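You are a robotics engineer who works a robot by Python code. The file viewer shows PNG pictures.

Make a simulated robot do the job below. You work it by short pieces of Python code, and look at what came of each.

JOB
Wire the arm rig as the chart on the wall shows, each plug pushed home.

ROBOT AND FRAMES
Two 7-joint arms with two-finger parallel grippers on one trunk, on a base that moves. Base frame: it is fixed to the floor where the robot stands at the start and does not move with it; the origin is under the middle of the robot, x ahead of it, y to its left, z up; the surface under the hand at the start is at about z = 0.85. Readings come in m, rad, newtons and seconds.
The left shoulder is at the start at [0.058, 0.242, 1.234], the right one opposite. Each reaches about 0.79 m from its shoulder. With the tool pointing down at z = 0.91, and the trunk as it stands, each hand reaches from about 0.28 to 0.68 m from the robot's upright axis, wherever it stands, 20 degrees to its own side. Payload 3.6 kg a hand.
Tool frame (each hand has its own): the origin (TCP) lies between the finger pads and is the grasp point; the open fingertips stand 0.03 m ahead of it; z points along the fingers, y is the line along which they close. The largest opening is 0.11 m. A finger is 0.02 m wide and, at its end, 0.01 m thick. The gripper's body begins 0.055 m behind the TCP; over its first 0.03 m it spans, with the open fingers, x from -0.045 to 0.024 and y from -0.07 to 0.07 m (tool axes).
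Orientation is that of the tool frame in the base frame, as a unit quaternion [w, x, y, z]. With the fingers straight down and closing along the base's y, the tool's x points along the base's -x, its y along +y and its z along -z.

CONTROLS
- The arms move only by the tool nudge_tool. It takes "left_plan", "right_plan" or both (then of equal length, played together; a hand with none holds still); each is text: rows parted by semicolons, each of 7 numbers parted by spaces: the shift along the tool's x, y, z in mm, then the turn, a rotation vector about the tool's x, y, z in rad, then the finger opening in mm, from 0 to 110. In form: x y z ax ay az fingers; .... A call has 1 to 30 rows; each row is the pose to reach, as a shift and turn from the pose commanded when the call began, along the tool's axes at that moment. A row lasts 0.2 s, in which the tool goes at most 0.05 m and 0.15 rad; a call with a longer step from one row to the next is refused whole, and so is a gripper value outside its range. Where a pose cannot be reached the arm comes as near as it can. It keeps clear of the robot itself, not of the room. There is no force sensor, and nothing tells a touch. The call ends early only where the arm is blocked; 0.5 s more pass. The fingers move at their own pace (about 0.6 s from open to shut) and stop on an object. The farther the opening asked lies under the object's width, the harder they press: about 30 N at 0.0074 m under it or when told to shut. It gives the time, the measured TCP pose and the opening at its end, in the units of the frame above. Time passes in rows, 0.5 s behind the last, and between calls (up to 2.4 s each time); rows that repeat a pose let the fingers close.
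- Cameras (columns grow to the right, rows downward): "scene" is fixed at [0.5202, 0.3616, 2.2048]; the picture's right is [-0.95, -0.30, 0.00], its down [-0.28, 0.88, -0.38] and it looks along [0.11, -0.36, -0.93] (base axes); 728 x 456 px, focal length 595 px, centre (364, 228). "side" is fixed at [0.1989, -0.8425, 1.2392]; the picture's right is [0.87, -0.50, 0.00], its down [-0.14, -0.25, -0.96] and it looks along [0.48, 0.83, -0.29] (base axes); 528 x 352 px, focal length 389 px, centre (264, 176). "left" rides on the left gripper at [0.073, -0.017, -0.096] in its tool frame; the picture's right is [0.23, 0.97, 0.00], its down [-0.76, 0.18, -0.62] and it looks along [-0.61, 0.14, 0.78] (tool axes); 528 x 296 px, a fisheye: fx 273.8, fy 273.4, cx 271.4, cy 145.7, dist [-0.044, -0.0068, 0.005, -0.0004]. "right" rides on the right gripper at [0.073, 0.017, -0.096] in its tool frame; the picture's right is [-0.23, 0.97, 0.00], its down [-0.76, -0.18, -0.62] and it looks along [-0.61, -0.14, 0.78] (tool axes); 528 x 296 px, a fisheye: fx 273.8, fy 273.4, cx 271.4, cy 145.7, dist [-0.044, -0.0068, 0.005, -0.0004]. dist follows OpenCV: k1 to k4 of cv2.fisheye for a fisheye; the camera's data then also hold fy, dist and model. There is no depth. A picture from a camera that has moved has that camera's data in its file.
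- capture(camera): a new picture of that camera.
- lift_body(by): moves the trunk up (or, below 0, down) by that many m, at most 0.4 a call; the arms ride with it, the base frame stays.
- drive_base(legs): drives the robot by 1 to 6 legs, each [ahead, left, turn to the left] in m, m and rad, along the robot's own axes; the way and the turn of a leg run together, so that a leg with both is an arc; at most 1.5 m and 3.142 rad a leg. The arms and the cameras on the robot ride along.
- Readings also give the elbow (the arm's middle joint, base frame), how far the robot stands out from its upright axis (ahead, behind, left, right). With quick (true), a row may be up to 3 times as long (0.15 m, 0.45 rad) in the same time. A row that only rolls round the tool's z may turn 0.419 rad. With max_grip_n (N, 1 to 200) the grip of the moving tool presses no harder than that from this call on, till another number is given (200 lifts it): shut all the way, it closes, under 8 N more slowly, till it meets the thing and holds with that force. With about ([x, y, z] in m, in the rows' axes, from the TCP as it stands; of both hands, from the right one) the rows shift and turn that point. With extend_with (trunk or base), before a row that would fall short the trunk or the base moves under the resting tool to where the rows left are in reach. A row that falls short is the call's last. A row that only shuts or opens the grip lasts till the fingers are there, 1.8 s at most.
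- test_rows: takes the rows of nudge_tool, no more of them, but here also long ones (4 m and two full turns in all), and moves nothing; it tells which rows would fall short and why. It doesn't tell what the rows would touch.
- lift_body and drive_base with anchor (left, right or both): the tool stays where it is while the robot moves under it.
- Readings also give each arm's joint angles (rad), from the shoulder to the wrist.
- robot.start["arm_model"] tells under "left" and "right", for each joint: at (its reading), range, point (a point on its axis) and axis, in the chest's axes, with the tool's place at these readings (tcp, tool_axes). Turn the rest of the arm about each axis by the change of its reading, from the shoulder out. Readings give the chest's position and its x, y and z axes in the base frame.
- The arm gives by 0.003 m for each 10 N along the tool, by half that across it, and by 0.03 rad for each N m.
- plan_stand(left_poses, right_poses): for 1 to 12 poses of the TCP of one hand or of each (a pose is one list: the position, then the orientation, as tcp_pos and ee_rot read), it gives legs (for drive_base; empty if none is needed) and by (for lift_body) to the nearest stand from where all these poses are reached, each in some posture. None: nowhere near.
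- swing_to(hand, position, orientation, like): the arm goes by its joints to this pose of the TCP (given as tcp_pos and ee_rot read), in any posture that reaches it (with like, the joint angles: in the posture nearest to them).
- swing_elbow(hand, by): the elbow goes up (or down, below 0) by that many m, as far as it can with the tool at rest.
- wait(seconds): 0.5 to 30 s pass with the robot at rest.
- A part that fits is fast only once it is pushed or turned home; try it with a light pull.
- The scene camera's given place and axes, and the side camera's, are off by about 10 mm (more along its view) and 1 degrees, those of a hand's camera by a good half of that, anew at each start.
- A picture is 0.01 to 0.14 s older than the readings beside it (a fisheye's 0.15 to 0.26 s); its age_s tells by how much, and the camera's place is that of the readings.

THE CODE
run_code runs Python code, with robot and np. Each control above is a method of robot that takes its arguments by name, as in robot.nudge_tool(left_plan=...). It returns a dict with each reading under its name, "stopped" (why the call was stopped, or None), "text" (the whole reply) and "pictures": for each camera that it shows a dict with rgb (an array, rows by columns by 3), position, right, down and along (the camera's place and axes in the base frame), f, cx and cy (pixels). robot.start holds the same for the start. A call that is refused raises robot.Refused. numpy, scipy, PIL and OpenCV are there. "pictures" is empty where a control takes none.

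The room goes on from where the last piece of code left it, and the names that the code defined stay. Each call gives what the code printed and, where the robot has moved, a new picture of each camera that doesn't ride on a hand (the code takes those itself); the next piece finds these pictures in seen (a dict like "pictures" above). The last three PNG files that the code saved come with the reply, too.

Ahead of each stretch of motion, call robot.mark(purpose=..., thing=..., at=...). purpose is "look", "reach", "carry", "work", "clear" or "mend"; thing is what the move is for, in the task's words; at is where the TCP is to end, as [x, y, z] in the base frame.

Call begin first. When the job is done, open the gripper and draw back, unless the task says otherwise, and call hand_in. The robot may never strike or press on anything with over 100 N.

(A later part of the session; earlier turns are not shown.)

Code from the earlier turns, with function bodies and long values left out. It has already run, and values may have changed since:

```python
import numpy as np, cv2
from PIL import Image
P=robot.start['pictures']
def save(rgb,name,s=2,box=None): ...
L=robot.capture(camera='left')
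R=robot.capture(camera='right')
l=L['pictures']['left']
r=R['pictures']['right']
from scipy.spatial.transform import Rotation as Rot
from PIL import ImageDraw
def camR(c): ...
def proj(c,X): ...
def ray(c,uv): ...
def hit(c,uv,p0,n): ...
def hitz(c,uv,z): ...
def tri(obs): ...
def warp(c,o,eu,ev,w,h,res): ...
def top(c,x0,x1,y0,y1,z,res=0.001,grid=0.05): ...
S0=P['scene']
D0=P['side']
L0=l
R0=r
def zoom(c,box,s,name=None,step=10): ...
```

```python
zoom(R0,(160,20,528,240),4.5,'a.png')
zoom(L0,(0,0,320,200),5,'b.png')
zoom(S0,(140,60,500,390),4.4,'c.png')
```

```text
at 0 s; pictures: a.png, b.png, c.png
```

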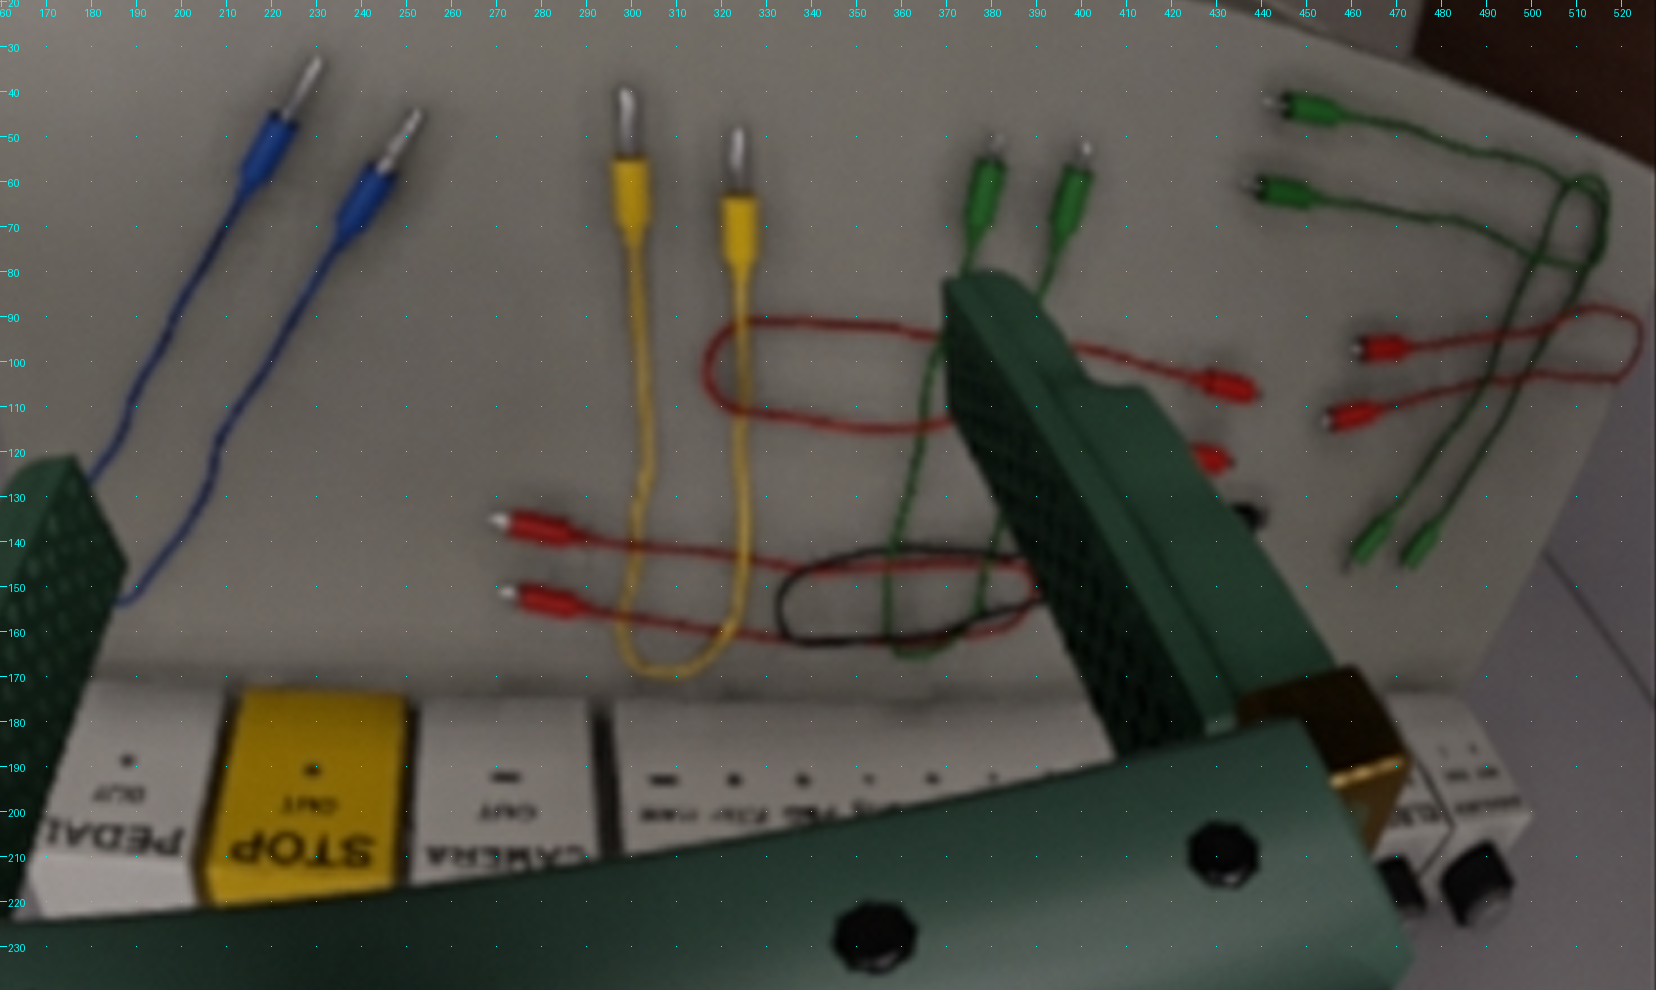

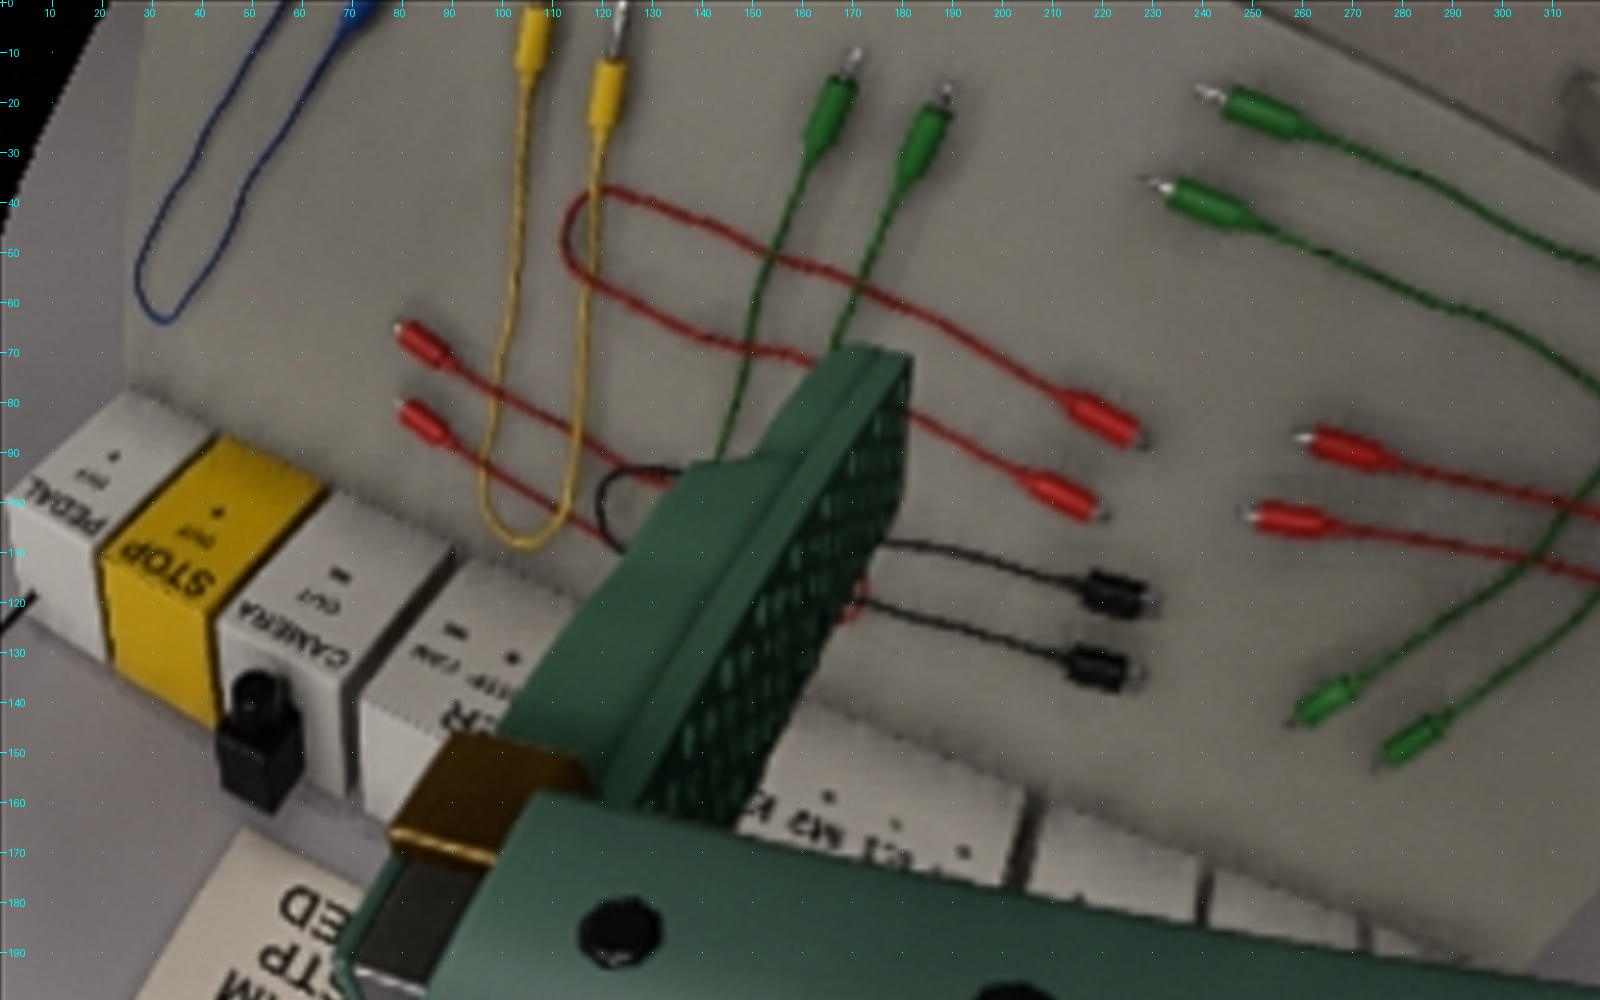

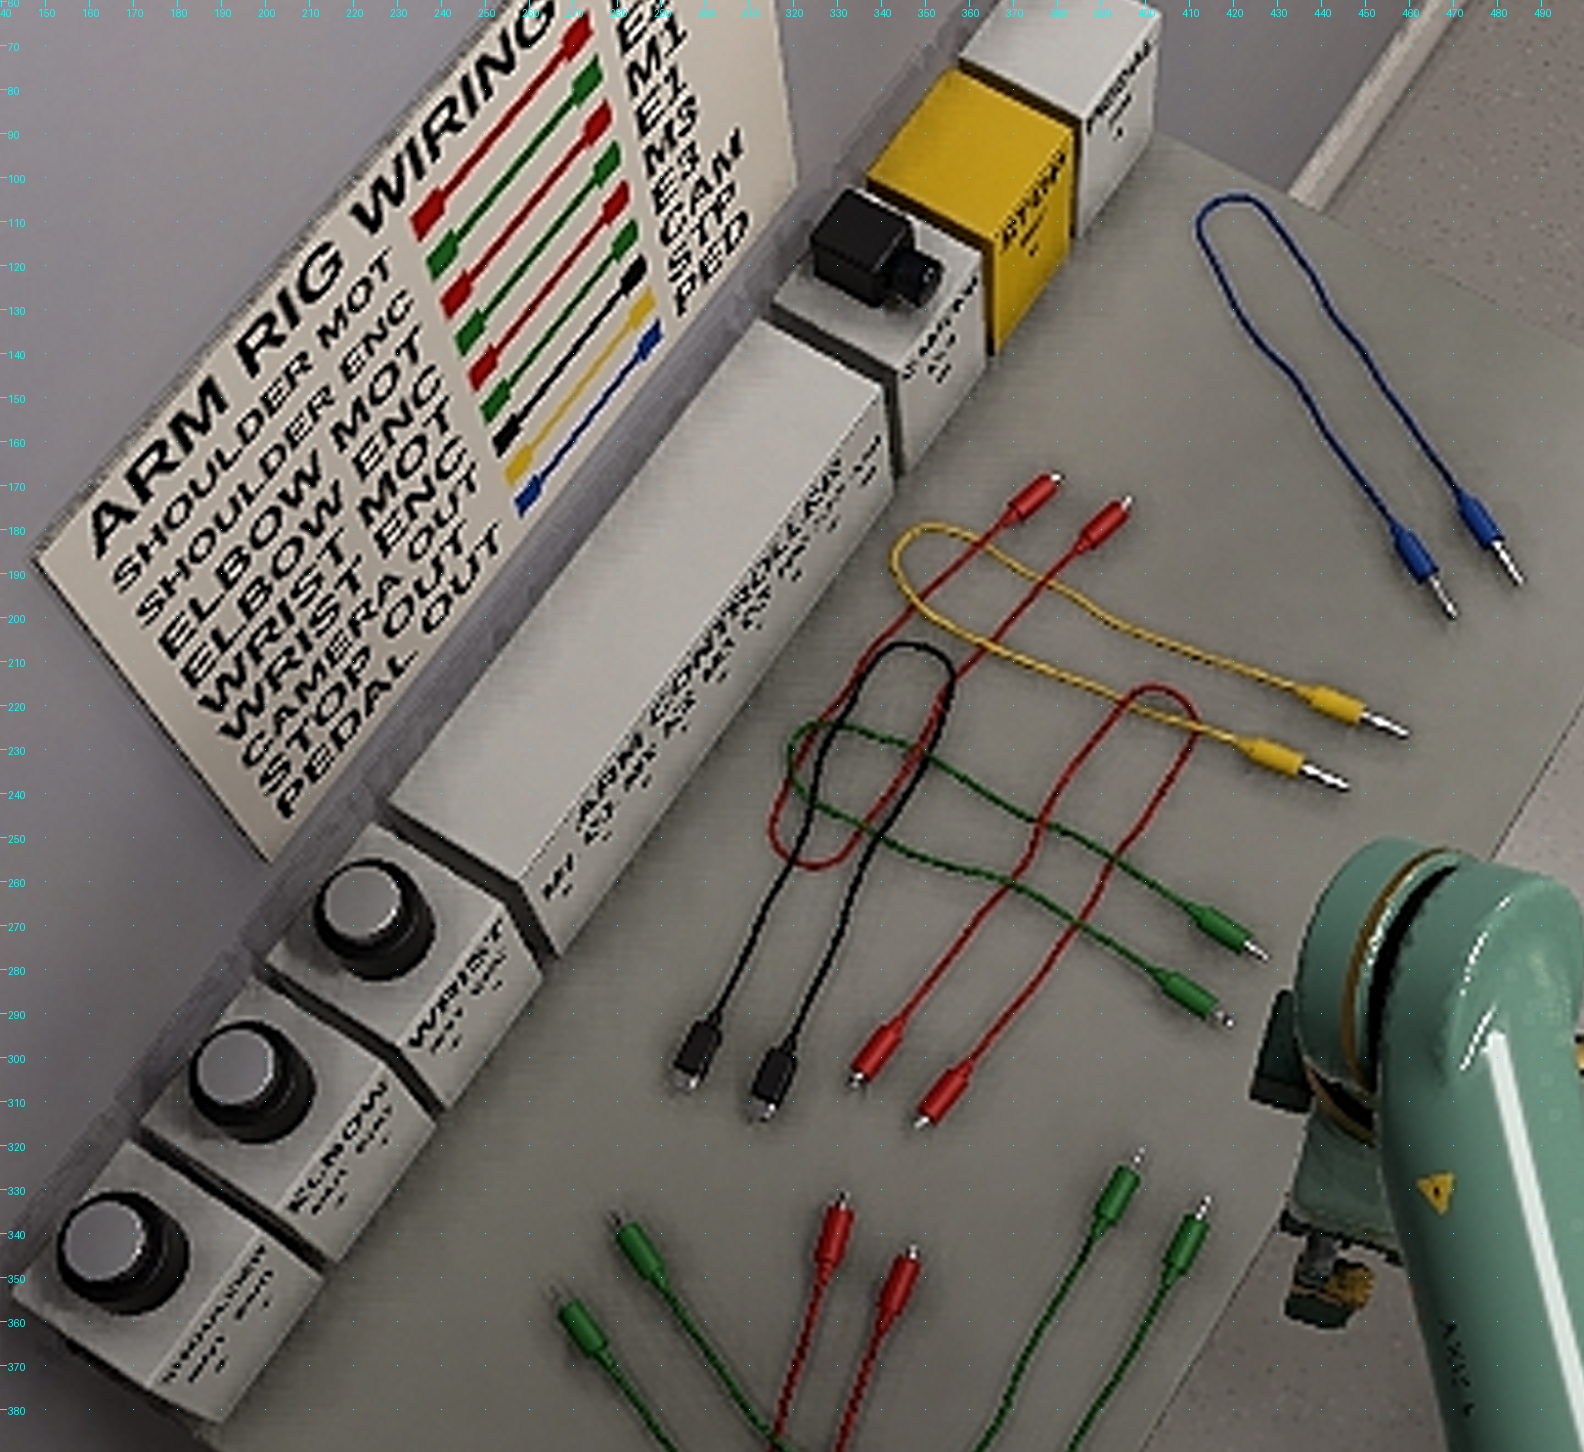

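```python
from scipy.optimize import least_squares
ob={'S':dict(blue1=(460.8,185.5),blue2=(476,177.7),yel1=(429.5,231.5),yel2=(443.3,220),grnC1=(409.7,285.8),grnC2=(417.7,271),redC1=(374.8,172.5),redC2=(390.8,178.6),redB1=(338.3,298.8),redB2=(354,308.5),blk1=(297.8,297.2),blk2=(315.2,304),redA1=(329.5,339.5),redA2=(344.5,351),grnA1=(271.5,361.5),grnA2=(284.3,343),grnB1=(393.8,330.7),grnB2=(409.5,341.3),
 PEDAL=(394,90),STOP=(374.5,117),CAMERA=(353.5,145),CAM=(336.5,169.5),STP=(328.5,180),PED=(320,190.5),M1=(268.2,262),WE=(252,284),WM=(243.5,296),EE=(226.3,319.5),EM=(217,332),SE=(200,355.5),SM=(190,368)),
'D':dict(blue1=(269.8,294.5),blue2=(262.3,310),yel1=(252.3,252),yel2=(251,263.8),grnC1=(226.7,225.4),grnC2=(231,232.2),redC1=(357.3,257.2),redC2=(338.5,260.5),redB1=(265.8,204),redB2=(250.2,205.2),blk1=(287.7,195.7),blk2=(274.7,197.8),redA1=(245.7,193.5),redA2=(231.7,194.5),grnA1=(264,181),grnA2=(266.8,186),grnB1=(211.5,209),grnB2=(194.7,209.5),
 PEDAL=(468,287),STOP=(427.3,256.8),CAMERA=(396.4,233.6),CAM=(375.6,218.2),STP=(367.4,212),PED=(359.7,206.2),E3=(352.6,200.8),M3=(346,196),E2=(340,191.3),M2=(334,187.3),E1=(328.5,183),M1=(323.2,179),WE=(315.2,172.8),WM=(311,170),EE=(304,165),EM=(300.5,162),SE=(294.8,158),SM=(291,155.2)),
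'R':dict(blue1=(241.3,63),blue2=(219.5,51.7),yel1=(324,70),yel2=(299.8,62),grnC1=(398,62.5),grnC2=(378.5,61),redC1=(281,153),redC2=(279.5,137),redB2=(433,105.5),redA1=(460,112),redA2=(467,97),grnA1=(475,141.3),grnA2=(464,139.7),grnB1=(445,62.3),grnB2=(450.5,43.5),
 PEDAL=(188,188.7),STOP=(229.2,190.7),CAMERA=(272,192.4),CAM=(307.2,193),STP=(323,193),PED=(338.2,193),E3=(352.7,192.8),M3=(367,192.6),E2=(380.5,192.2),SE=(480.3,186.5),SM=(487,185.7)),
'L':dict(yel1=(121,18.5),yel2=(106,7.5),grnC1=(184.7,27.5),grnC2=(166,22.5),redC1=(84.3,84),redC2=(84,68.5),redB1=(213,99.5),redB2=(221,83.5),blk1=(219,133.3),blk2=(222.5,118.3),redA1=(257.5,103.3),redA2=(268.7,89),grnA1=(281.7,148.5),grnA2=(264.5,139.7),grnB1=(240.5,40.5),grnB2=(251.7,21.7),
 PEDAL=(22.2,90.8),STOP=(43,102),CAMERA=(67.5,114.7),CAM=(90.7,126),STP=(102,131.2),M2=(165.2,159),E1=(178.7,164.7),M1=(192.2,170),WE=(215.5,179.3))}
cams0={'S':S0,'D':D0,'R':R0,'L':L0}
def adj(c,d):
    c=dict(c); Rm=camR(c); c['position']=np.asarray(c['position'])+d[:3]@Rm
    Rn=Rot.from_rotvec(d[3:]).as_matrix()@Rm; c['right'],c['down'],c['along']=Rn; return c
PL=[k for k in ob['S'] if k[0].islower()]; SK=['SM','SE','EM','EE','WM','WE','M1','E1','M2','E2','M3','E3','PED','STP','CAM','CAMERA','STOP','PEDAL']
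X0={k:tri([(cams0[c],ob[c][k]) for c in ob if k in ob[c]])[0] for k in PL+SK}
def unpack(p):
    cs={c:adj(cams0[c],p[6*i:6*i+6]) for i,c in enumerate('SDRL')}
    zp,zs,yaw,uf=p[24:28]; U=np.array([np.cos(yaw),np.sin(yaw),0]);V=np.array([-U[1],U[0],0])
    X={k:np.array([*p[28+2*i:30+2*i],zp]) for i,k in enumerate(PL)}
    X.update({k:U*uf+V*p[64+i]+[0,0,zs] for i,k in enumerate(SK)})
    return cs,X
def res(p):
    cs,X=unpack(p); r=[]
    for c in ob:
        ks=list(ob[c]); r+=list(((proj(cs[c],[X[k] for k in ks])-[ob[c][k] for k in ks])/0.4).ravel())
    for i,s in enumerate([1,1,.55,.55]): r+=list(p[6*i:6*i+6]/(np.array([.006,.006,.012,.01,.01,.01])*s))
    return np.array(r)
yaw=-0.25;V=np.array([-np.sin(yaw),np.cos(yaw),0])
p0=np.r_[np.zeros(24),0.857,0.91,yaw,0.835,np.ravel([X0[k][:2] for k in PL]),[X0[k]@V for k in SK]]
s=least_squares(res,p0,loss='soft_l1'); p=s.x; cs,X1=unpack(p)
np.set_printoptions(precision=4,suppress=True,linewidth=160)
print(p[:24].reshape(4,6),p[24:28],np.degrees(p[26]),np.std(s.fun)*.4)
print(np.sqrt(np.diag(np.linalg.inv(s.jac.T@s.jac)))[:28])
yaw=p[26];U=np.array([np.cos(yaw),np.sin(yaw),0]);V=np.array([-U[1],U[0],0]);Z=np.array([0,0,1.])
for k in PL+SK: print(k,X1[k],'uv %.4f %.4f'%(X1[k]@U,X1[k]@V))
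def faceimg(c,v0,v1,z0,z1,res,uf): return warp(c,U*uf+V*v1+Z*z1,-V,-Z,int((v1-v0)/res),int((z1-z0)/res),res)
Image.fromarray(np.vstack([faceimg(cs[c],-0.45,0.6,0.83,1.05,0.0006,p[27]) for c in 'SDRL'])).save('a.png')
```

```text
[[ 0.0018  0.0072 -0.0061 -0.0027  0.0084 -0.0116]
 [-0.0044  0.0063  0.0077  0.0061 -0.0013  0.011 ]
 [-0.0003 -0.0002  0.0015 -0.0004  0.002   0.0008]
 [-0.0024  0.0033 -0.003   0.0111 -0.0008  0.0042]] [ 0.8477  0.8993 -0.2671  0.8465] -15.3032706930035 0.280298084477717
[0.0056 0.0068 0.0098 0.0044 0.0045 0.004  0.0046 0.0049 0.0067 0.0014 0.0039 0.003  0.0029 0.0028 0.0044 0.0036 0.0031 0.0031 0.0034 0.0036 0.0044 0.005
 0.0034 0.0034 0.0063 0.0059 0.0039 0.0059]
blue1 [ 0.4941 -0.3459  0.8477] uv 0.5679 -0.2032
blue2 [ 0.462  -0.3772  0.8477] uv 0.5452 -0.2419
yel1 [ 0.5393 -0.2013  0.8477] uv 0.5734 -0.0519
yel2 [ 0.5148 -0.2422  0.8477] uv 0.5605 -0.0978
grnC1 [ 0.5479 -0.053   0.8477] uv 0.5425 0.0935
grnC2 [ 0.5402 -0.0941  0.8477] uv 0.5459 0.0518
redC1 [ 0.7151 -0.3198  0.8477] uv 0.7741 -0.1197
redC2 [ 0.6711 -0.3139  0.8477] uv 0.7302 -0.1257
redB1 [0.7018 0.0268 0.8477] uv 0.6699 0.2111
redB2 [0.6596 0.0386 0.8477] uv 0.6260 0.2113
blk1 [0.7922 0.0518 0.8477] uv 0.7505 0.2591
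blk2 [0.7483 0.0547 0.8477] uv 0.7073 0.2503
redA1 [0.691  0.1248 0.8477] uv 0.6335 0.3027
redA2 [0.6509 0.14   0.8477] uv 0.5909 0.3068
grnA1 [0.8015 0.2091 0.8477] uv 0.7178 0.4132
grnA2 [0.7854 0.1616 0.8477] uv 0.7149 0.3632
grnB1 [0.5567 0.0622 0.8477] uv 0.5205 0.2069
grnB2 [0.5147 0.0755 0.8477] uv 0.4766 0.2087
SM [0.9549 0.2822 0.8993] uv 0.8465 0.5243
SE [0.9459 0.2494 0.8993] uv 0.8465 0.4902
EM [0.9297 0.1904 0.8993] uv 0.8465 0.4290
EE [0.9208 0.1578 0.8993] uv 0.8465 0.3952
WM [0.9039 0.0958 0.8993] uv 0.8465 0.3310
WE [0.8949 0.0632 0.8993] uv 0.8465 0.2972
M1 [0.8783 0.0023 0.8993] uv 0.8465 0.2340
E1 [ 0.8685 -0.0332  0.8993] uv 0.8465 0.1972
M2 [ 0.8589 -0.0686  0.8993] uv 0.8465 0.1605
E2 [ 0.8494 -0.103   0.8993] uv 0.8465 0.1248
M3 [ 0.8399 -0.138   0.8993] uv 0.8465 0.0886
E3 [ 0.8302 -0.1732  0.8993] uv 0.8465 0.0520
PED [ 0.8208 -0.2077  0.8993] uv 0.8465 0.0162
STP [ 0.8112 -0.2429  0.8993] uv 0.8465 -0.0202
CAM [ 0.8016 -0.2779  0.8993] uv 0.8465 -0.0564
CAMERA [ 0.7805 -0.3548  0.8993] uv 0.8465 -0.1362
STOP [ 0.755  -0.4482  0.8993] uv 0.8465 -0.2330
PEDAL [ 0.7294 -0.5418  0.8993] uv 0.8465 -0.3301
at 0 s; pictures: a.png
```

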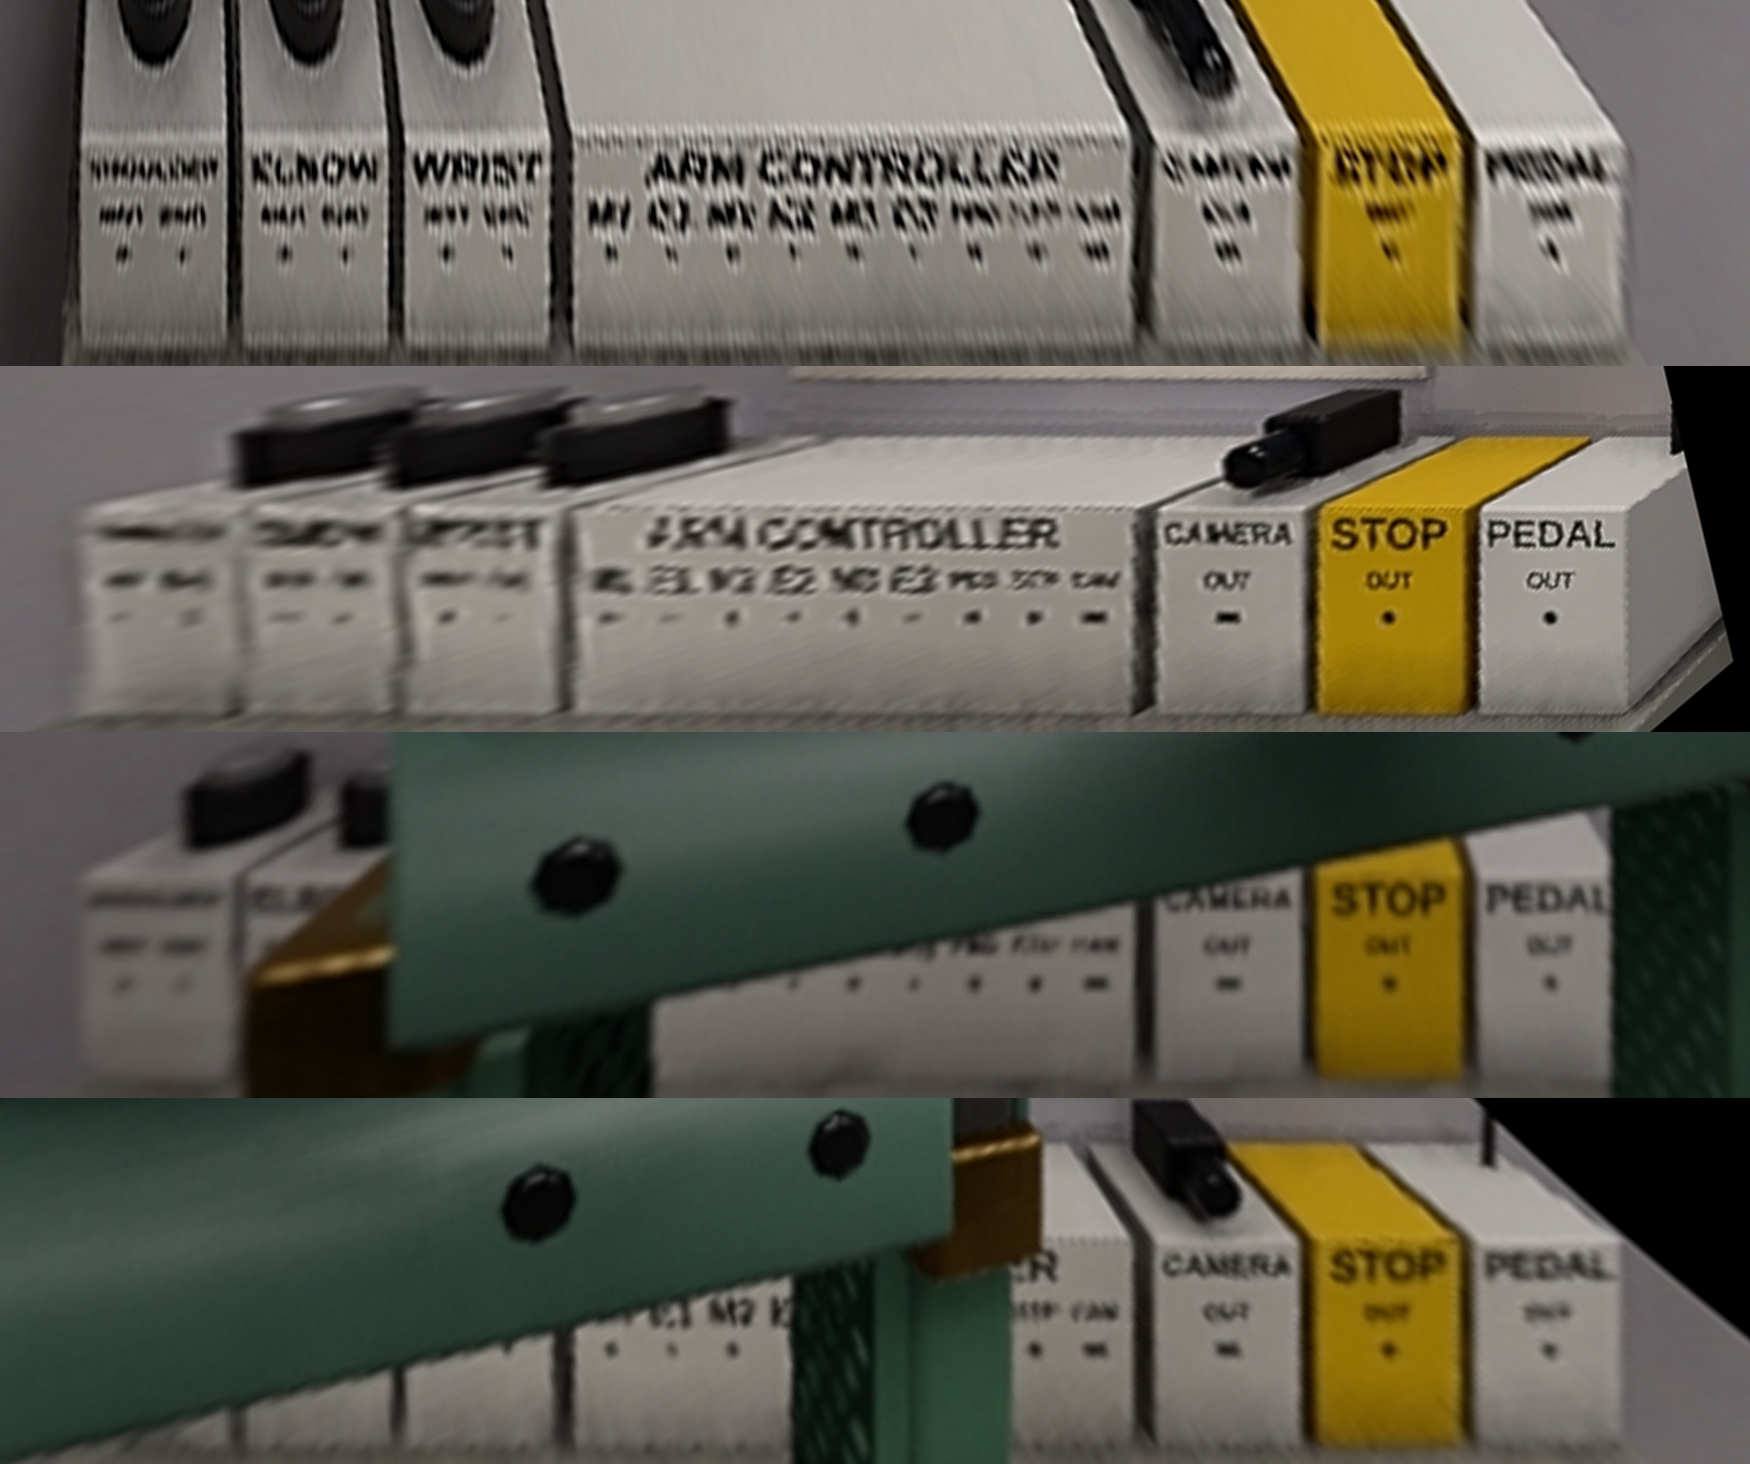

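```python
def gridwarp(c,o,eu,ev,ur,vr,res,step=0.01,lab=0.02):
    o=np.asarray(o,float);eu=np.asarray(eu,float);ev=np.asarray(ev,float)
    w=int((ur[1]-ur[0])/res);h=int((vr[1]-vr[0])/res)
    im=Image.fromarray(warp(c,o+eu*ur[0]+ev*vr[0],eu,ev,w,h,res)); d=ImageDraw.Draw(im)
    us=np.arange(np.ceil(ur[0]/step),ur[1]/step)*step; vs=np.arange(np.ceil(vr[0]/step),vr[1]/step)*step
    for a in us:
        for b in vs:
            x=(a-ur[0])/res;y=(b-vr[0])/res; d.point([x,y],fill=(0,255,255))
        if abs(a/lab-round(a/lab))<1e-6: d.text(((a-ur[0])/res-8,0),'%d'%round(a*1000),fill=(0,255,255))
    for b in vs:
        if abs(b/lab-round(b/lab))<1e-6: d.text((0,(b-vr[0])/res-5),'%d'%round(b*1000),fill=(0,255,255))
    return im
def hcat(ims,name=None):
    W=sum(i.width for i in ims);H=max(i.height for i in ims);o=Image.new('RGB',(W,H));x=0
    for i in ims:o.paste(i,(x,0));x+=i.width
    if name:o.save(name)
    return o
def vcat(ims,name=None):
    W=max(i.width for i in ims);H=sum(i.height for i in ims);o=Image.new('RGB',(W,H));y=0
    for i in ims:o.paste(i,(0,y));y+=i.height
    if name:o.save(name)
    return o
t=np.array(robot.start['right_tcp_pos'])
hcat([gridwarp(cs['D'],t+[0,dy,0],[-1,0,0],[0,0,-1],(-.08,.12),(-.14,.05),0.0003) for dy in (0,-0.065)],'a.png')
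# top of the boxes
vcat([gridwarp(cs['S'],U*0.8465+Z*z,-V,-U,(-.6,.42),(-.13,.03),0.0006,0.01,0.04) for z in (0.966,0.98,1.0)],'b.png')
zoom(S0,(480,0,728,200),6,'c.png')
```

```text
at 0 s; pictures: a.png, b.png, c.png
```

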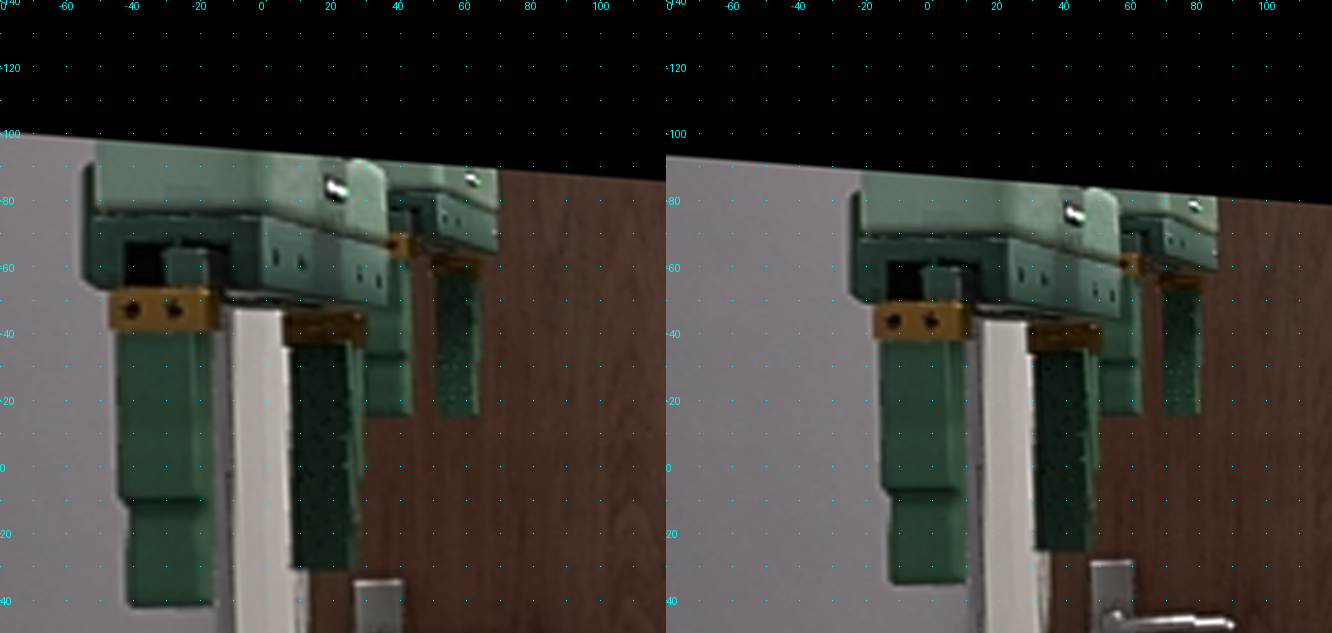

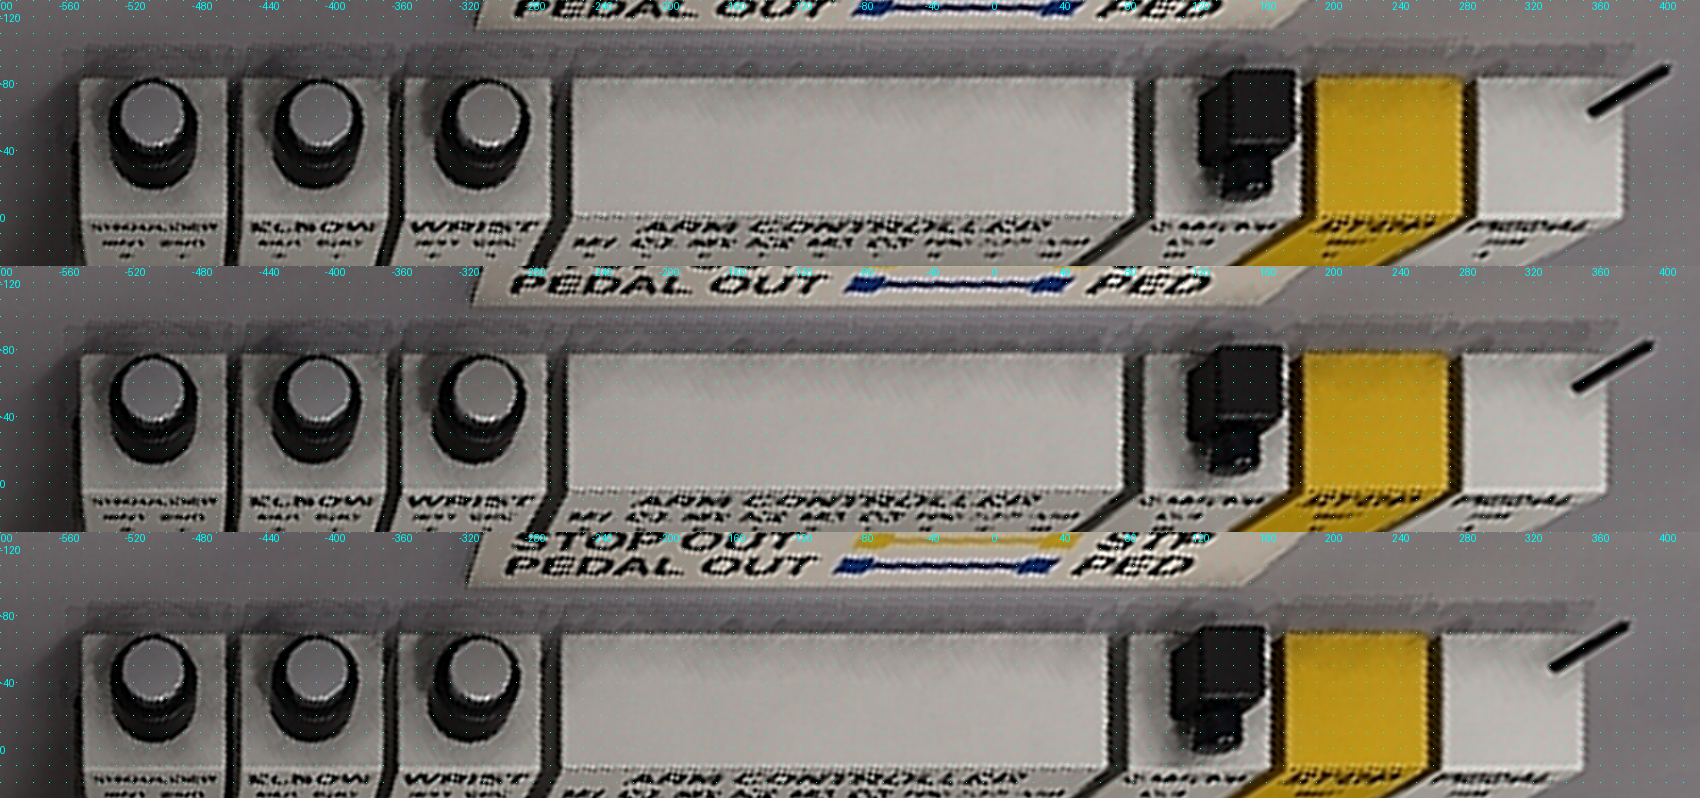

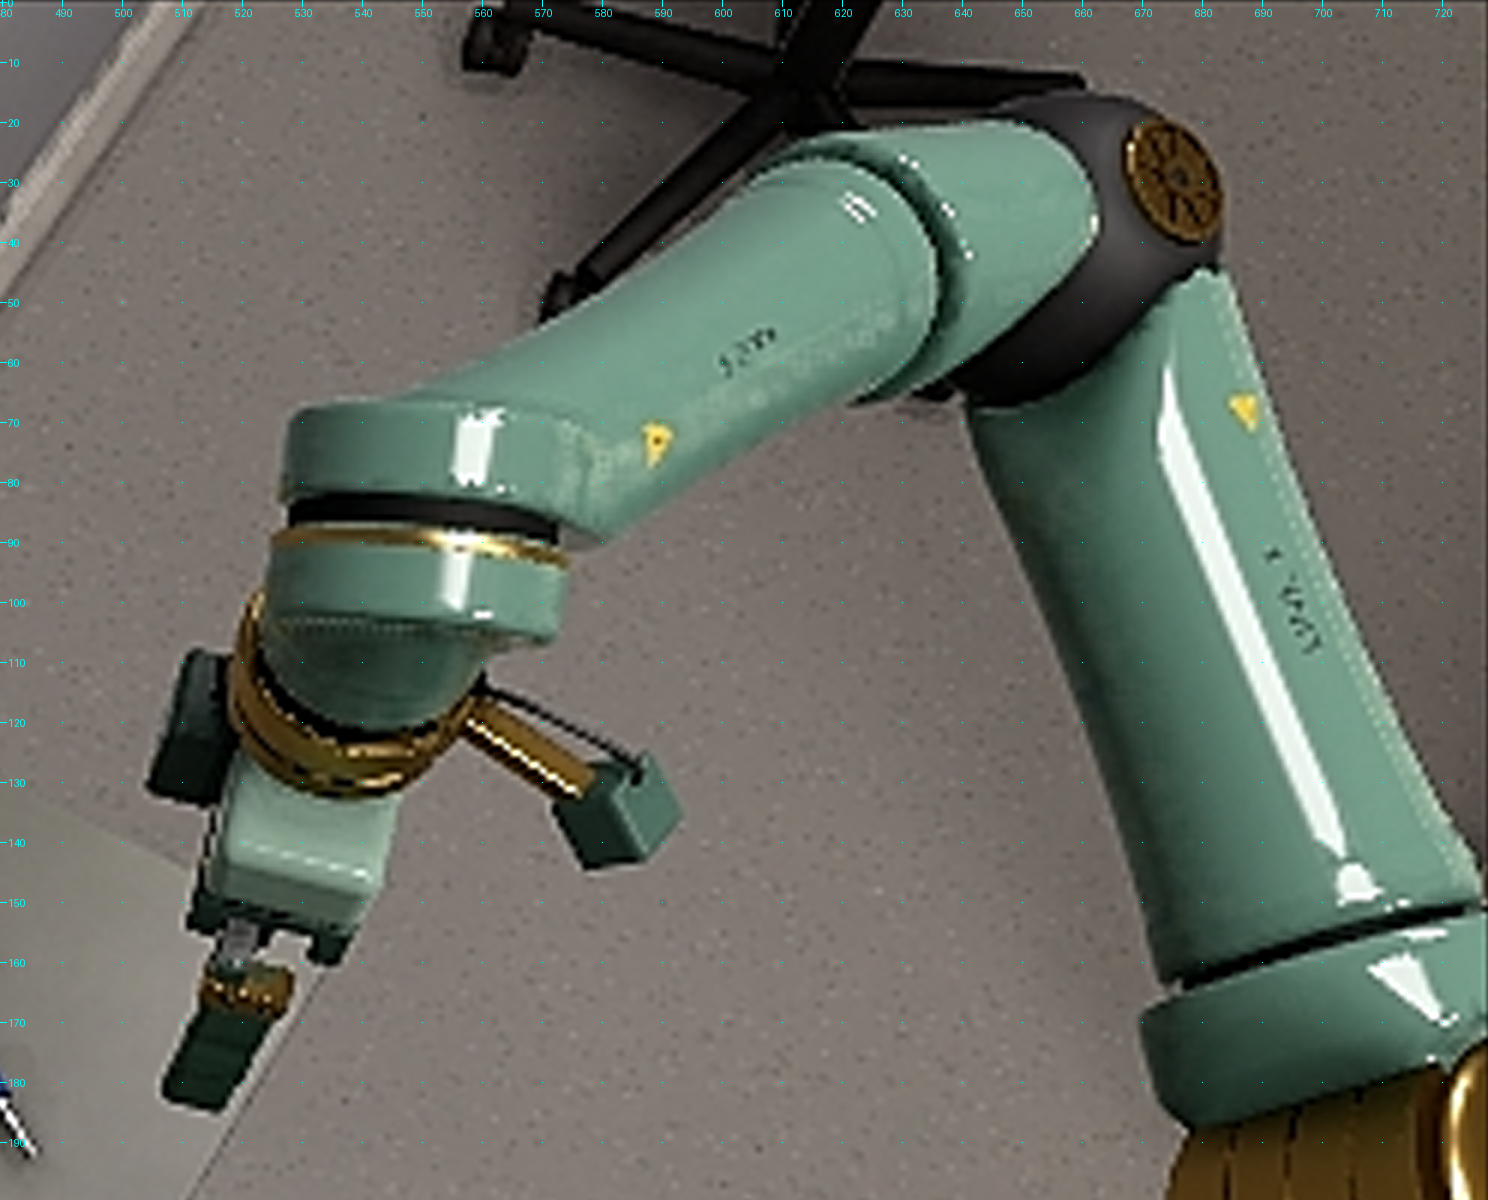

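```python
AM=robot.start['arm_model']
def q2R(q): return Rot.from_quat([q[1],q[2],q[3],q[0]]).as_matrix()
def R2q(Rm): q=Rot.from_matrix(Rm).as_quat(); return [float(q[3]),float(q[0]),float(q[1]),float(q[2])]
def rv(v): return Rot.from_rotvec(v).as_matrix()
def rod(a,t):
    K=np.array([[0,-a[2],a[1]],[a[2],0,-a[0]],[-a[1],a[0],0]]); return np.eye(3)+np.sin(t)*K+(1-np.cos(t))*K@K
ARM={}
for h in AM:
    m=AM[h]; ax=np.array(m['axis']); ax/=np.linalg.norm(ax,axis=1,keepdims=True)
    Ut,_,Vt=np.linalg.svd(np.array(m['tool_axes']).T)
    ARM[h]=dict(at=np.array(m['at']),ax=ax,pt=np.array(m['point']),tcp=np.array(m['tcp']),R=Ut@Vt,rng=np.array(m['range']))
def fk(h,q,ch):
    m=ARM[h]; Rm=ch[1].copy(); t=ch[0].copy(); A=[];Pn=[]
    for i in range(7):
        A.append(Rm@m['ax'][i]); Pn.append(Rm@m['pt'][i]+t)
        Ri=rod(m['ax'][i],q[i]-m['at'][i]); t=t+Rm@(m['pt'][i]-Ri@m['pt'][i]); Rm=Rm@Ri
    return Rm@m['tcp']+t,Rm@m['R'],np.array(A),np.array(Pn)
def ik(h,p,Rt,ch,q0,n=60,center=0.0,lim=True):
    q=np.array(q0,float); rg=ARM[h]['rng']
    for it in range(n):
        x,Rm,A,Pn=fk(h,q,ch); e=np.r_[p-x,0.3*Rot.from_matrix(Rt@Rm.T).as_rotvec()]
        J=np.vstack([np.cross(A,x-Pn).T,0.3*A.T])
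        Jp=J.T@np.linalg.inv(J@J.T+1e-4*np.eye(6)); dq=Jp@e
        if center and it<n-15:
            g=np.maximum(0,0.5-(q-rg[:,0]))-np.maximum(0,0.5-(rg[:,1]-q)); dq+=center*(np.eye(7)-Jp@J)@g
        dq*=min(1,0.3/np.abs(dq).max().clip(1e-9)); q=q+dq
        if lim:q=np.clip(q,rg[:,0],rg[:,1])
        if not center and np.linalg.norm(e)<1e-4:break
    x,Rm,A,Pn=fk(h,q,ch); return q,np.linalg.norm(np.r_[p-x,0.3*Rot.from_matrix(Rt@Rm.T).as_rotvec()]),Pn[3]
def chest(r): 
    Ut,_,Vt=np.linalg.svd(np.array(r['chest axes']).T); return (np.array(r['chest position']),Ut@Vt)
ch0=chest(robot.start)
for h in ARM: print(h,fk(h,robot.start[h+'_joint angles'],ch0)[:2])
def toolR(ang,th):
    a=np.array([np.cos(ang),np.sin(ang),0]); z=-Z*np.cos(th)+a*np.sin(th); x=-a*np.cos(th)-Z*np.sin(th); return np.array([x,np.cross(z,x),z]).T
TH=np.radians(15)
# plug headings from the scene picture (tip pixels)
tips=dict(blue1=(470.3,199.5),blue2=(485.7,192),yel1=(446,238.5),yel2=(459.5,226.3),grnC1=(419.5,292),grnC2=(427.5,277),redC1=(380.5,167.5),redC2=(396.7,172.8),redB1=(333.5,306.3),redB2=(348,315.5),blk1=(294.7,306.3),blk2=(312.5,313.5),redA1=(331,330.7),redA2=(347.5,343),grnA1=(264.5,353),grnA2=(279,334.5),grnB1=(399.3,321),grnB2=(413.5,331.5))
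HD={}
for k in PL:
    d=hitz(cs['S'],tips[k],p[24])-hitz(cs['S'],ob['S'][k],p[24]); HD[k]=np.arctan2(d[1],d[0]); print(k,round(np.degrees(HD[k]-yaw)),round(np.linalg.norm(d)*1000))
def pose(G,ang,th=TH): Rm=toolR(ang,th); return G-0.027*Rm[:,2],Rm
def pl(x): return [*map(float,x[0]),*R2q(x[1])]
LP=[pl(pose(X1[k]-U*0.017,yaw)) for k in ['SM','WM','M1','E3']]+[pl(pose(X1[k],HD[k])) for k in ['grnA1','grnB2','redA1','redB1','grnC1']]
RP=[pl(pose(X1[k]-U*0.017,yaw)) for k in ['PEDAL','CAM','PED','M3']]+[pl(pose(X1[k],HD[k])) for k in ['blue2','yel1','redC1','blk1']]
print(robot.plan_stand(left_poses=LP,right_poses=RP))
```

```text
left (array([0.4617, 0.1051, 1.2634]), array([[-1.    , -0.0017,  0.0012],
       [-0.0017,  1.    , -0.0005],
       [-0.0012, -0.0005, -1.    ]]))
right (array([ 0.4058, -0.2693,  1.2138]), array([[-1.    ,  0.0005, -0.0023],
       [ 0.0005,  1.    ,  0.0005],
       [ 0.0023,  0.0005, -1.    ]]))
blue1 151 45
blue2 150 46
yel1 187 44
yel2 189 43
grnC1 178 27
grnC2 179 27
redC1 -103 21
redC2 -101 23
redB1 91 21
redB2 83 22
blk1 106 23
blk2 109 23
redA1 -66 21
redA2 -78 19
grnA1 -16 26
grnA2 -24 24
grnB1 -88 26
grnB2 -81 25
{'stopped': None, 'text': 'legs: None\nby: None', 'legs': None, 'by': None, 'pictures': {}}
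at 0 s; pictures: scene, side
```

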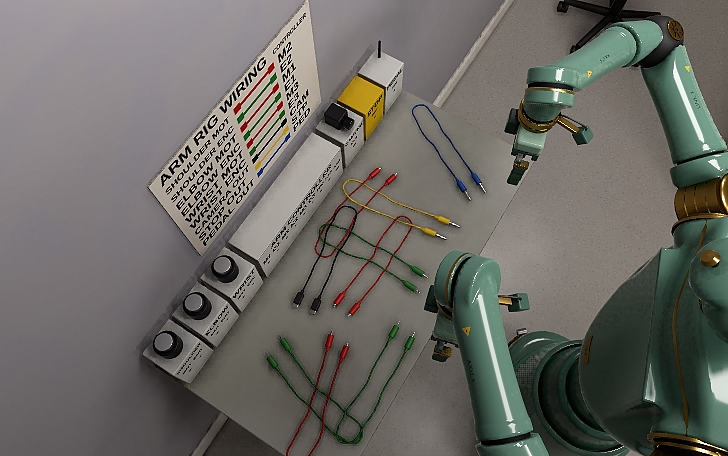

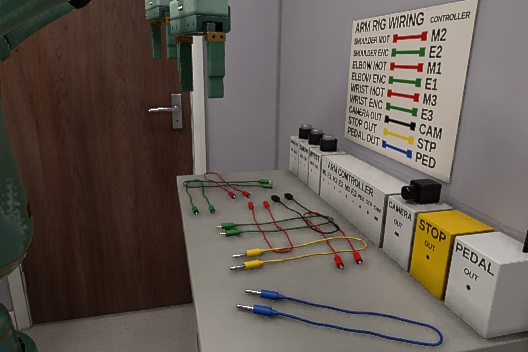

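```python
import time
def standch(ub,vb,dz=0,hd=None):
    hd=yaw if hd is None else hd
    Rz=rv([0,0,hd]); return (U*ub+V*vb+Rz@np.array([0.038,0,1.2352+dz]),Rz@ch0[1])
def margin(h,q): rg=ARM[h]['rng']; return np.minimum(q-rg[:,0],rg[:,1]-q)
rng=np.random.default_rng(0)
def sols(h,ps,ch,N=10):
    out={}
    for sg in (1,-1):
        best=None
        for i in range(N):
            q0=np.r_[np.array([1.3,0.6,-1.2,1.2])+rng.normal(0,.3,4),rng.uniform(-2.5,2.5),sg*2,rng.uniform(-2.5,2.5)]
            q,e,el=ik(h,*ps,ch,q0,n=45,center=0.3)
            if e<1e-3 and q[5]*sg>0:
                m=margin(h,q).min()
                if best is None or m>best[0]+0.02: best=(m,q,el)
        out[sg]=best
    return out
t0=time.time()
ch=standch(0.24,0.09)
for h,ks,ps in (('left',['SM','WM','M1','M2','E3'],['grnA1','grnB2','redA1','redB1','grnC1','blk1']),('right',['PEDAL','CAMERA','CAM','PED','M3'],['blue2','yel1','redC1','grnC2','blk1'])):
    for k in ks+ps:
        o=sols(h,pose(X1[k]-U*0.017,yaw) if k in ks else pose(X1[k],HD[k]),ch,5)
        for sg in o: print(h,k,sg,None if o[sg] is None else (round(o[sg][0],2),o[sg][1].round(2),np.round([o[sg][2]@U,o[sg][2]@V,o[sg][2][2]],2)))
print(time.time()-t0)
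print(robot.plan_stand(left_poses=LP[:4],right_poses=RP[:4])['text'])
print(robot.plan_stand(left_poses=LP[:3],right_poses=RP[:3])['text'])
print(robot.plan_stand(left_poses=LP)['text'])
print(robot.plan_stand(right_poses=RP)['text'])
```

```text
left SM 1 (np.float64(0.53), array([0.87, 0.16, 0.44, 1.2 , 2.33, 2.12, 1.94]), array([0.53, 0.39, 1.03]))
left SM -1 (np.float64(1.13), array([ 1.34,  0.94, -1.42,  1.2 ,  1.73, -1.33,  0.65]), array([0.49, 0.57, 1.17]))
left WM 1 (np.float64(0.45), array([ 0.74,  0.05, -0.06,  1.43,  2.4 ,  2.26,  2.39]), array([0.51, 0.35, 1.  ]))
left WM -1 (np.float64(1.07), array([ 1.31,  0.67, -1.4 ,  1.43,  1.56, -1.53,  1.22]), array([0.54, 0.5 , 1.14]))
left M1 1 (np.float64(0.56), array([ 1.69,  0.41, -2.  ,  1.37, -2.05,  1.18, -2.41]), array([0.59, 0.43, 1.22]))
left M1 -1 (np.float64(0.86), array([ 1.45,  0.46, -1.61,  1.37,  1.6 , -1.47,  1.41]), array([0.58, 0.44, 1.16]))
left M2 1 (np.float64(0.49), array([ 1.48,  0.26, -1.66,  1.25, -2.38,  1.48, -2.5 ]), array([0.6 , 0.38, 1.17]))
left M2 -1 (np.float64(0.64), array([ 1.24,  0.24, -1.26,  1.25,  1.44, -1.76,  1.49]), array([0.58, 0.38, 1.11]))
left E3 1 None
left E3 -1 (np.float64(0.31), array([ 1.51, -0.1 , -1.76,  0.9 ,  1.72, -1.42,  1.49]), array([0.6 , 0.27, 1.18]))
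left grnA1 1 (np.float64(0.41), array([0.39, 0.01, 0.3 , 1.81, 2.33, 2.37, 1.7 ]), array([0.41, 0.34, 0.94]))
left grnA1 -1 (np.float64(0.71), array([ 0.59,  0.93, -0.7 ,  1.81,  1.4 , -1.61,  0.81]), array([0.41, 0.57, 1.06]))
left grnB2 1 (np.float64(0.05), array([ 1.59,  0.66, -2.34,  2.47, -2.78,  1.1 , -2.77]), array([0.55, 0.51, 1.19]))
left grnB2 -1 (np.float64(0.05), array([ 0.98,  0.87, -1.68,  2.47,  1.17, -1.52,  0.67]), array([0.47, 0.55, 1.09]))
left redA1 1 (np.float64(0.04), array([ 0.2 , -0.04,  0.1 ,  2.06,  2.11,  2.82,  0.75]), array([0.35, 0.32, 0.93]))
left redA1 -1 (np.float64(0.46), array([ 0.88,  1.01, -1.22,  2.06,  1.5 , -1.42,  0.25]), array([0.44, 0.58, 1.1 ]))
left redB1 1 (np.float64(0.49), array([ 1.5 ,  0.34, -1.91,  1.65, -2.37,  1.75, -0.7 ]), array([0.59, 0.41, 1.17]))
left redB1 -1 None
left grnC1 1 (np.float64(0.6), array([ 1.28,  0.23, -1.72,  1.78, -2.26,  1.72,  1.01]), array([0.58, 0.38, 1.11]))
left grnC1 -1 (np.float64(0.64), array([ 1.04,  0.24, -1.45,  1.78,  1.92, -2.07, -0.97]), array([0.55, 0.38, 1.05]))
left blk1 1 (np.float64(0.6), array([ 1.49,  0.34, -1.86,  1.28, -2.26,  1.73, -0.82]), array([0.59, 0.41, 1.17]))
left blk1 -1 (np.float64(0.1), array([ 1.48,  0.34, -1.85,  1.28,  1.94, -1.73, -2.9 ]), array([0.59, 0.41, 1.17]))
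right PEDAL 1 (np.float64(0.12), array([ 1.01,  0.83, -0.82,  1.23, -2.59,  1.63,  2.88]), array([ 0.49, -0.37,  1.11]))
right PEDAL -1 (np.float64(1.19), array([ 0.97,  0.81, -0.74,  1.23,  1.49, -1.67,  0.71]), array([ 0.49, -0.36,  1.1 ]))
right CAMERA 1 (np.float64(0.38), array([ 1.54,  0.64, -1.76,  1.43, -2.22,  1.31, -2.63]), array([ 0.56, -0.32,  1.19]))
right CAMERA -1 (np.float64(1.03), array([ 1.25,  0.63, -1.29,  1.43,  1.53, -1.61,  1.26]), array([ 0.54, -0.31,  1.13]))
right CAM 1 None
right CAM -1 (np.float64(0.85), array([ 1.29,  0.45, -1.35,  1.37,  1.51, -1.65,  1.41]), array([ 0.57, -0.26,  1.13]))
right PED 1 (np.float64(0.49), array([ 1.48,  0.27, -1.66,  1.26, -2.37,  1.47, -2.5 ]), array([ 0.6 , -0.21,  1.17]))
right PED -1 (np.float64(0.65), array([ 1.26,  0.25, -1.3 ,  1.26,  1.46, -1.73,  1.49]), array([ 0.58, -0.2 ,  1.12]))
right M3 1 (np.float64(0.05), array([ 0.88, -0.35, -0.3 ,  1.06,  2.32,  2.03,  2.89]), array([ 0.52, -0.04,  1.05]))
right M3 -1 (np.float64(0.45), array([ 1.34,  0.05, -1.43,  1.06,  1.49, -1.65,  1.52]), array([ 0.59, -0.14,  1.13]))
right blue2 1 (np.float64(0.47), array([ 0.85,  1.28, -1.24,  2.04, -2.21,  1.61,  0.76]), array([ 0.38, -0.44,  1.15]))
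right blue2 -1 (np.float64(0.48), array([ 0.73,  1.26, -1.09,  2.04,  1.89, -1.66, -1.41]), array([ 0.38, -0.44,  1.14]))
right yel1 1 (np.float64(0.58), array([ 1.41,  0.61, -1.84,  1.93, -2.17,  1.61,  0.73]), array([ 0.56, -0.31,  1.15]))
right yel1 -1 (np.float64(0.49), array([ 0.81,  0.56, -1.11,  1.93,  2.  , -2.37, -1.19]), array([ 0.49, -0.3 ,  1.03]))
right redC1 1 (np.float64(0.59), array([ 1.48,  0.39, -1.83,  1.2 , -2.28,  1.71, -0.98]), array([ 0.59, -0.25,  1.17]))
right redC1 -1 (np.float64(0.1), array([ 0.76, -0.3 ,  0.16,  1.2 ,  0.27, -2.37,  2.58]), array([ 0.5 , -0.06,  1.01]))
right grnC2 1 (np.float64(0.65), array([ 1.45,  0.32, -1.9 ,  1.86, -2.07,  1.48,  1.14]), array([ 0.59, -0.22,  1.15]))
right grnC2 -1 (np.float64(0.65), array([ 1.24,  0.36, -1.66,  1.86,  1.91, -1.77, -1.05]), array([ 0.57, -0.23,  1.1 ]))
right blk1 1 None
right blk1 -1 None
8.080956220626831
legs: [[0.375, 0.0, 0.0], [0.0, 0.0, -0.262]]
by: 0.0
legs: [[0.375, 0.0, 0.0]]
by: 0.0
legs: [[0.3, -0.075, 0.0], [0.0, 0.0, -0.524]]
by: 0.1
legs: [[0.3, 0.075, 0.0]]
by: 0.0
at 0 s; pictures: scene, side
```

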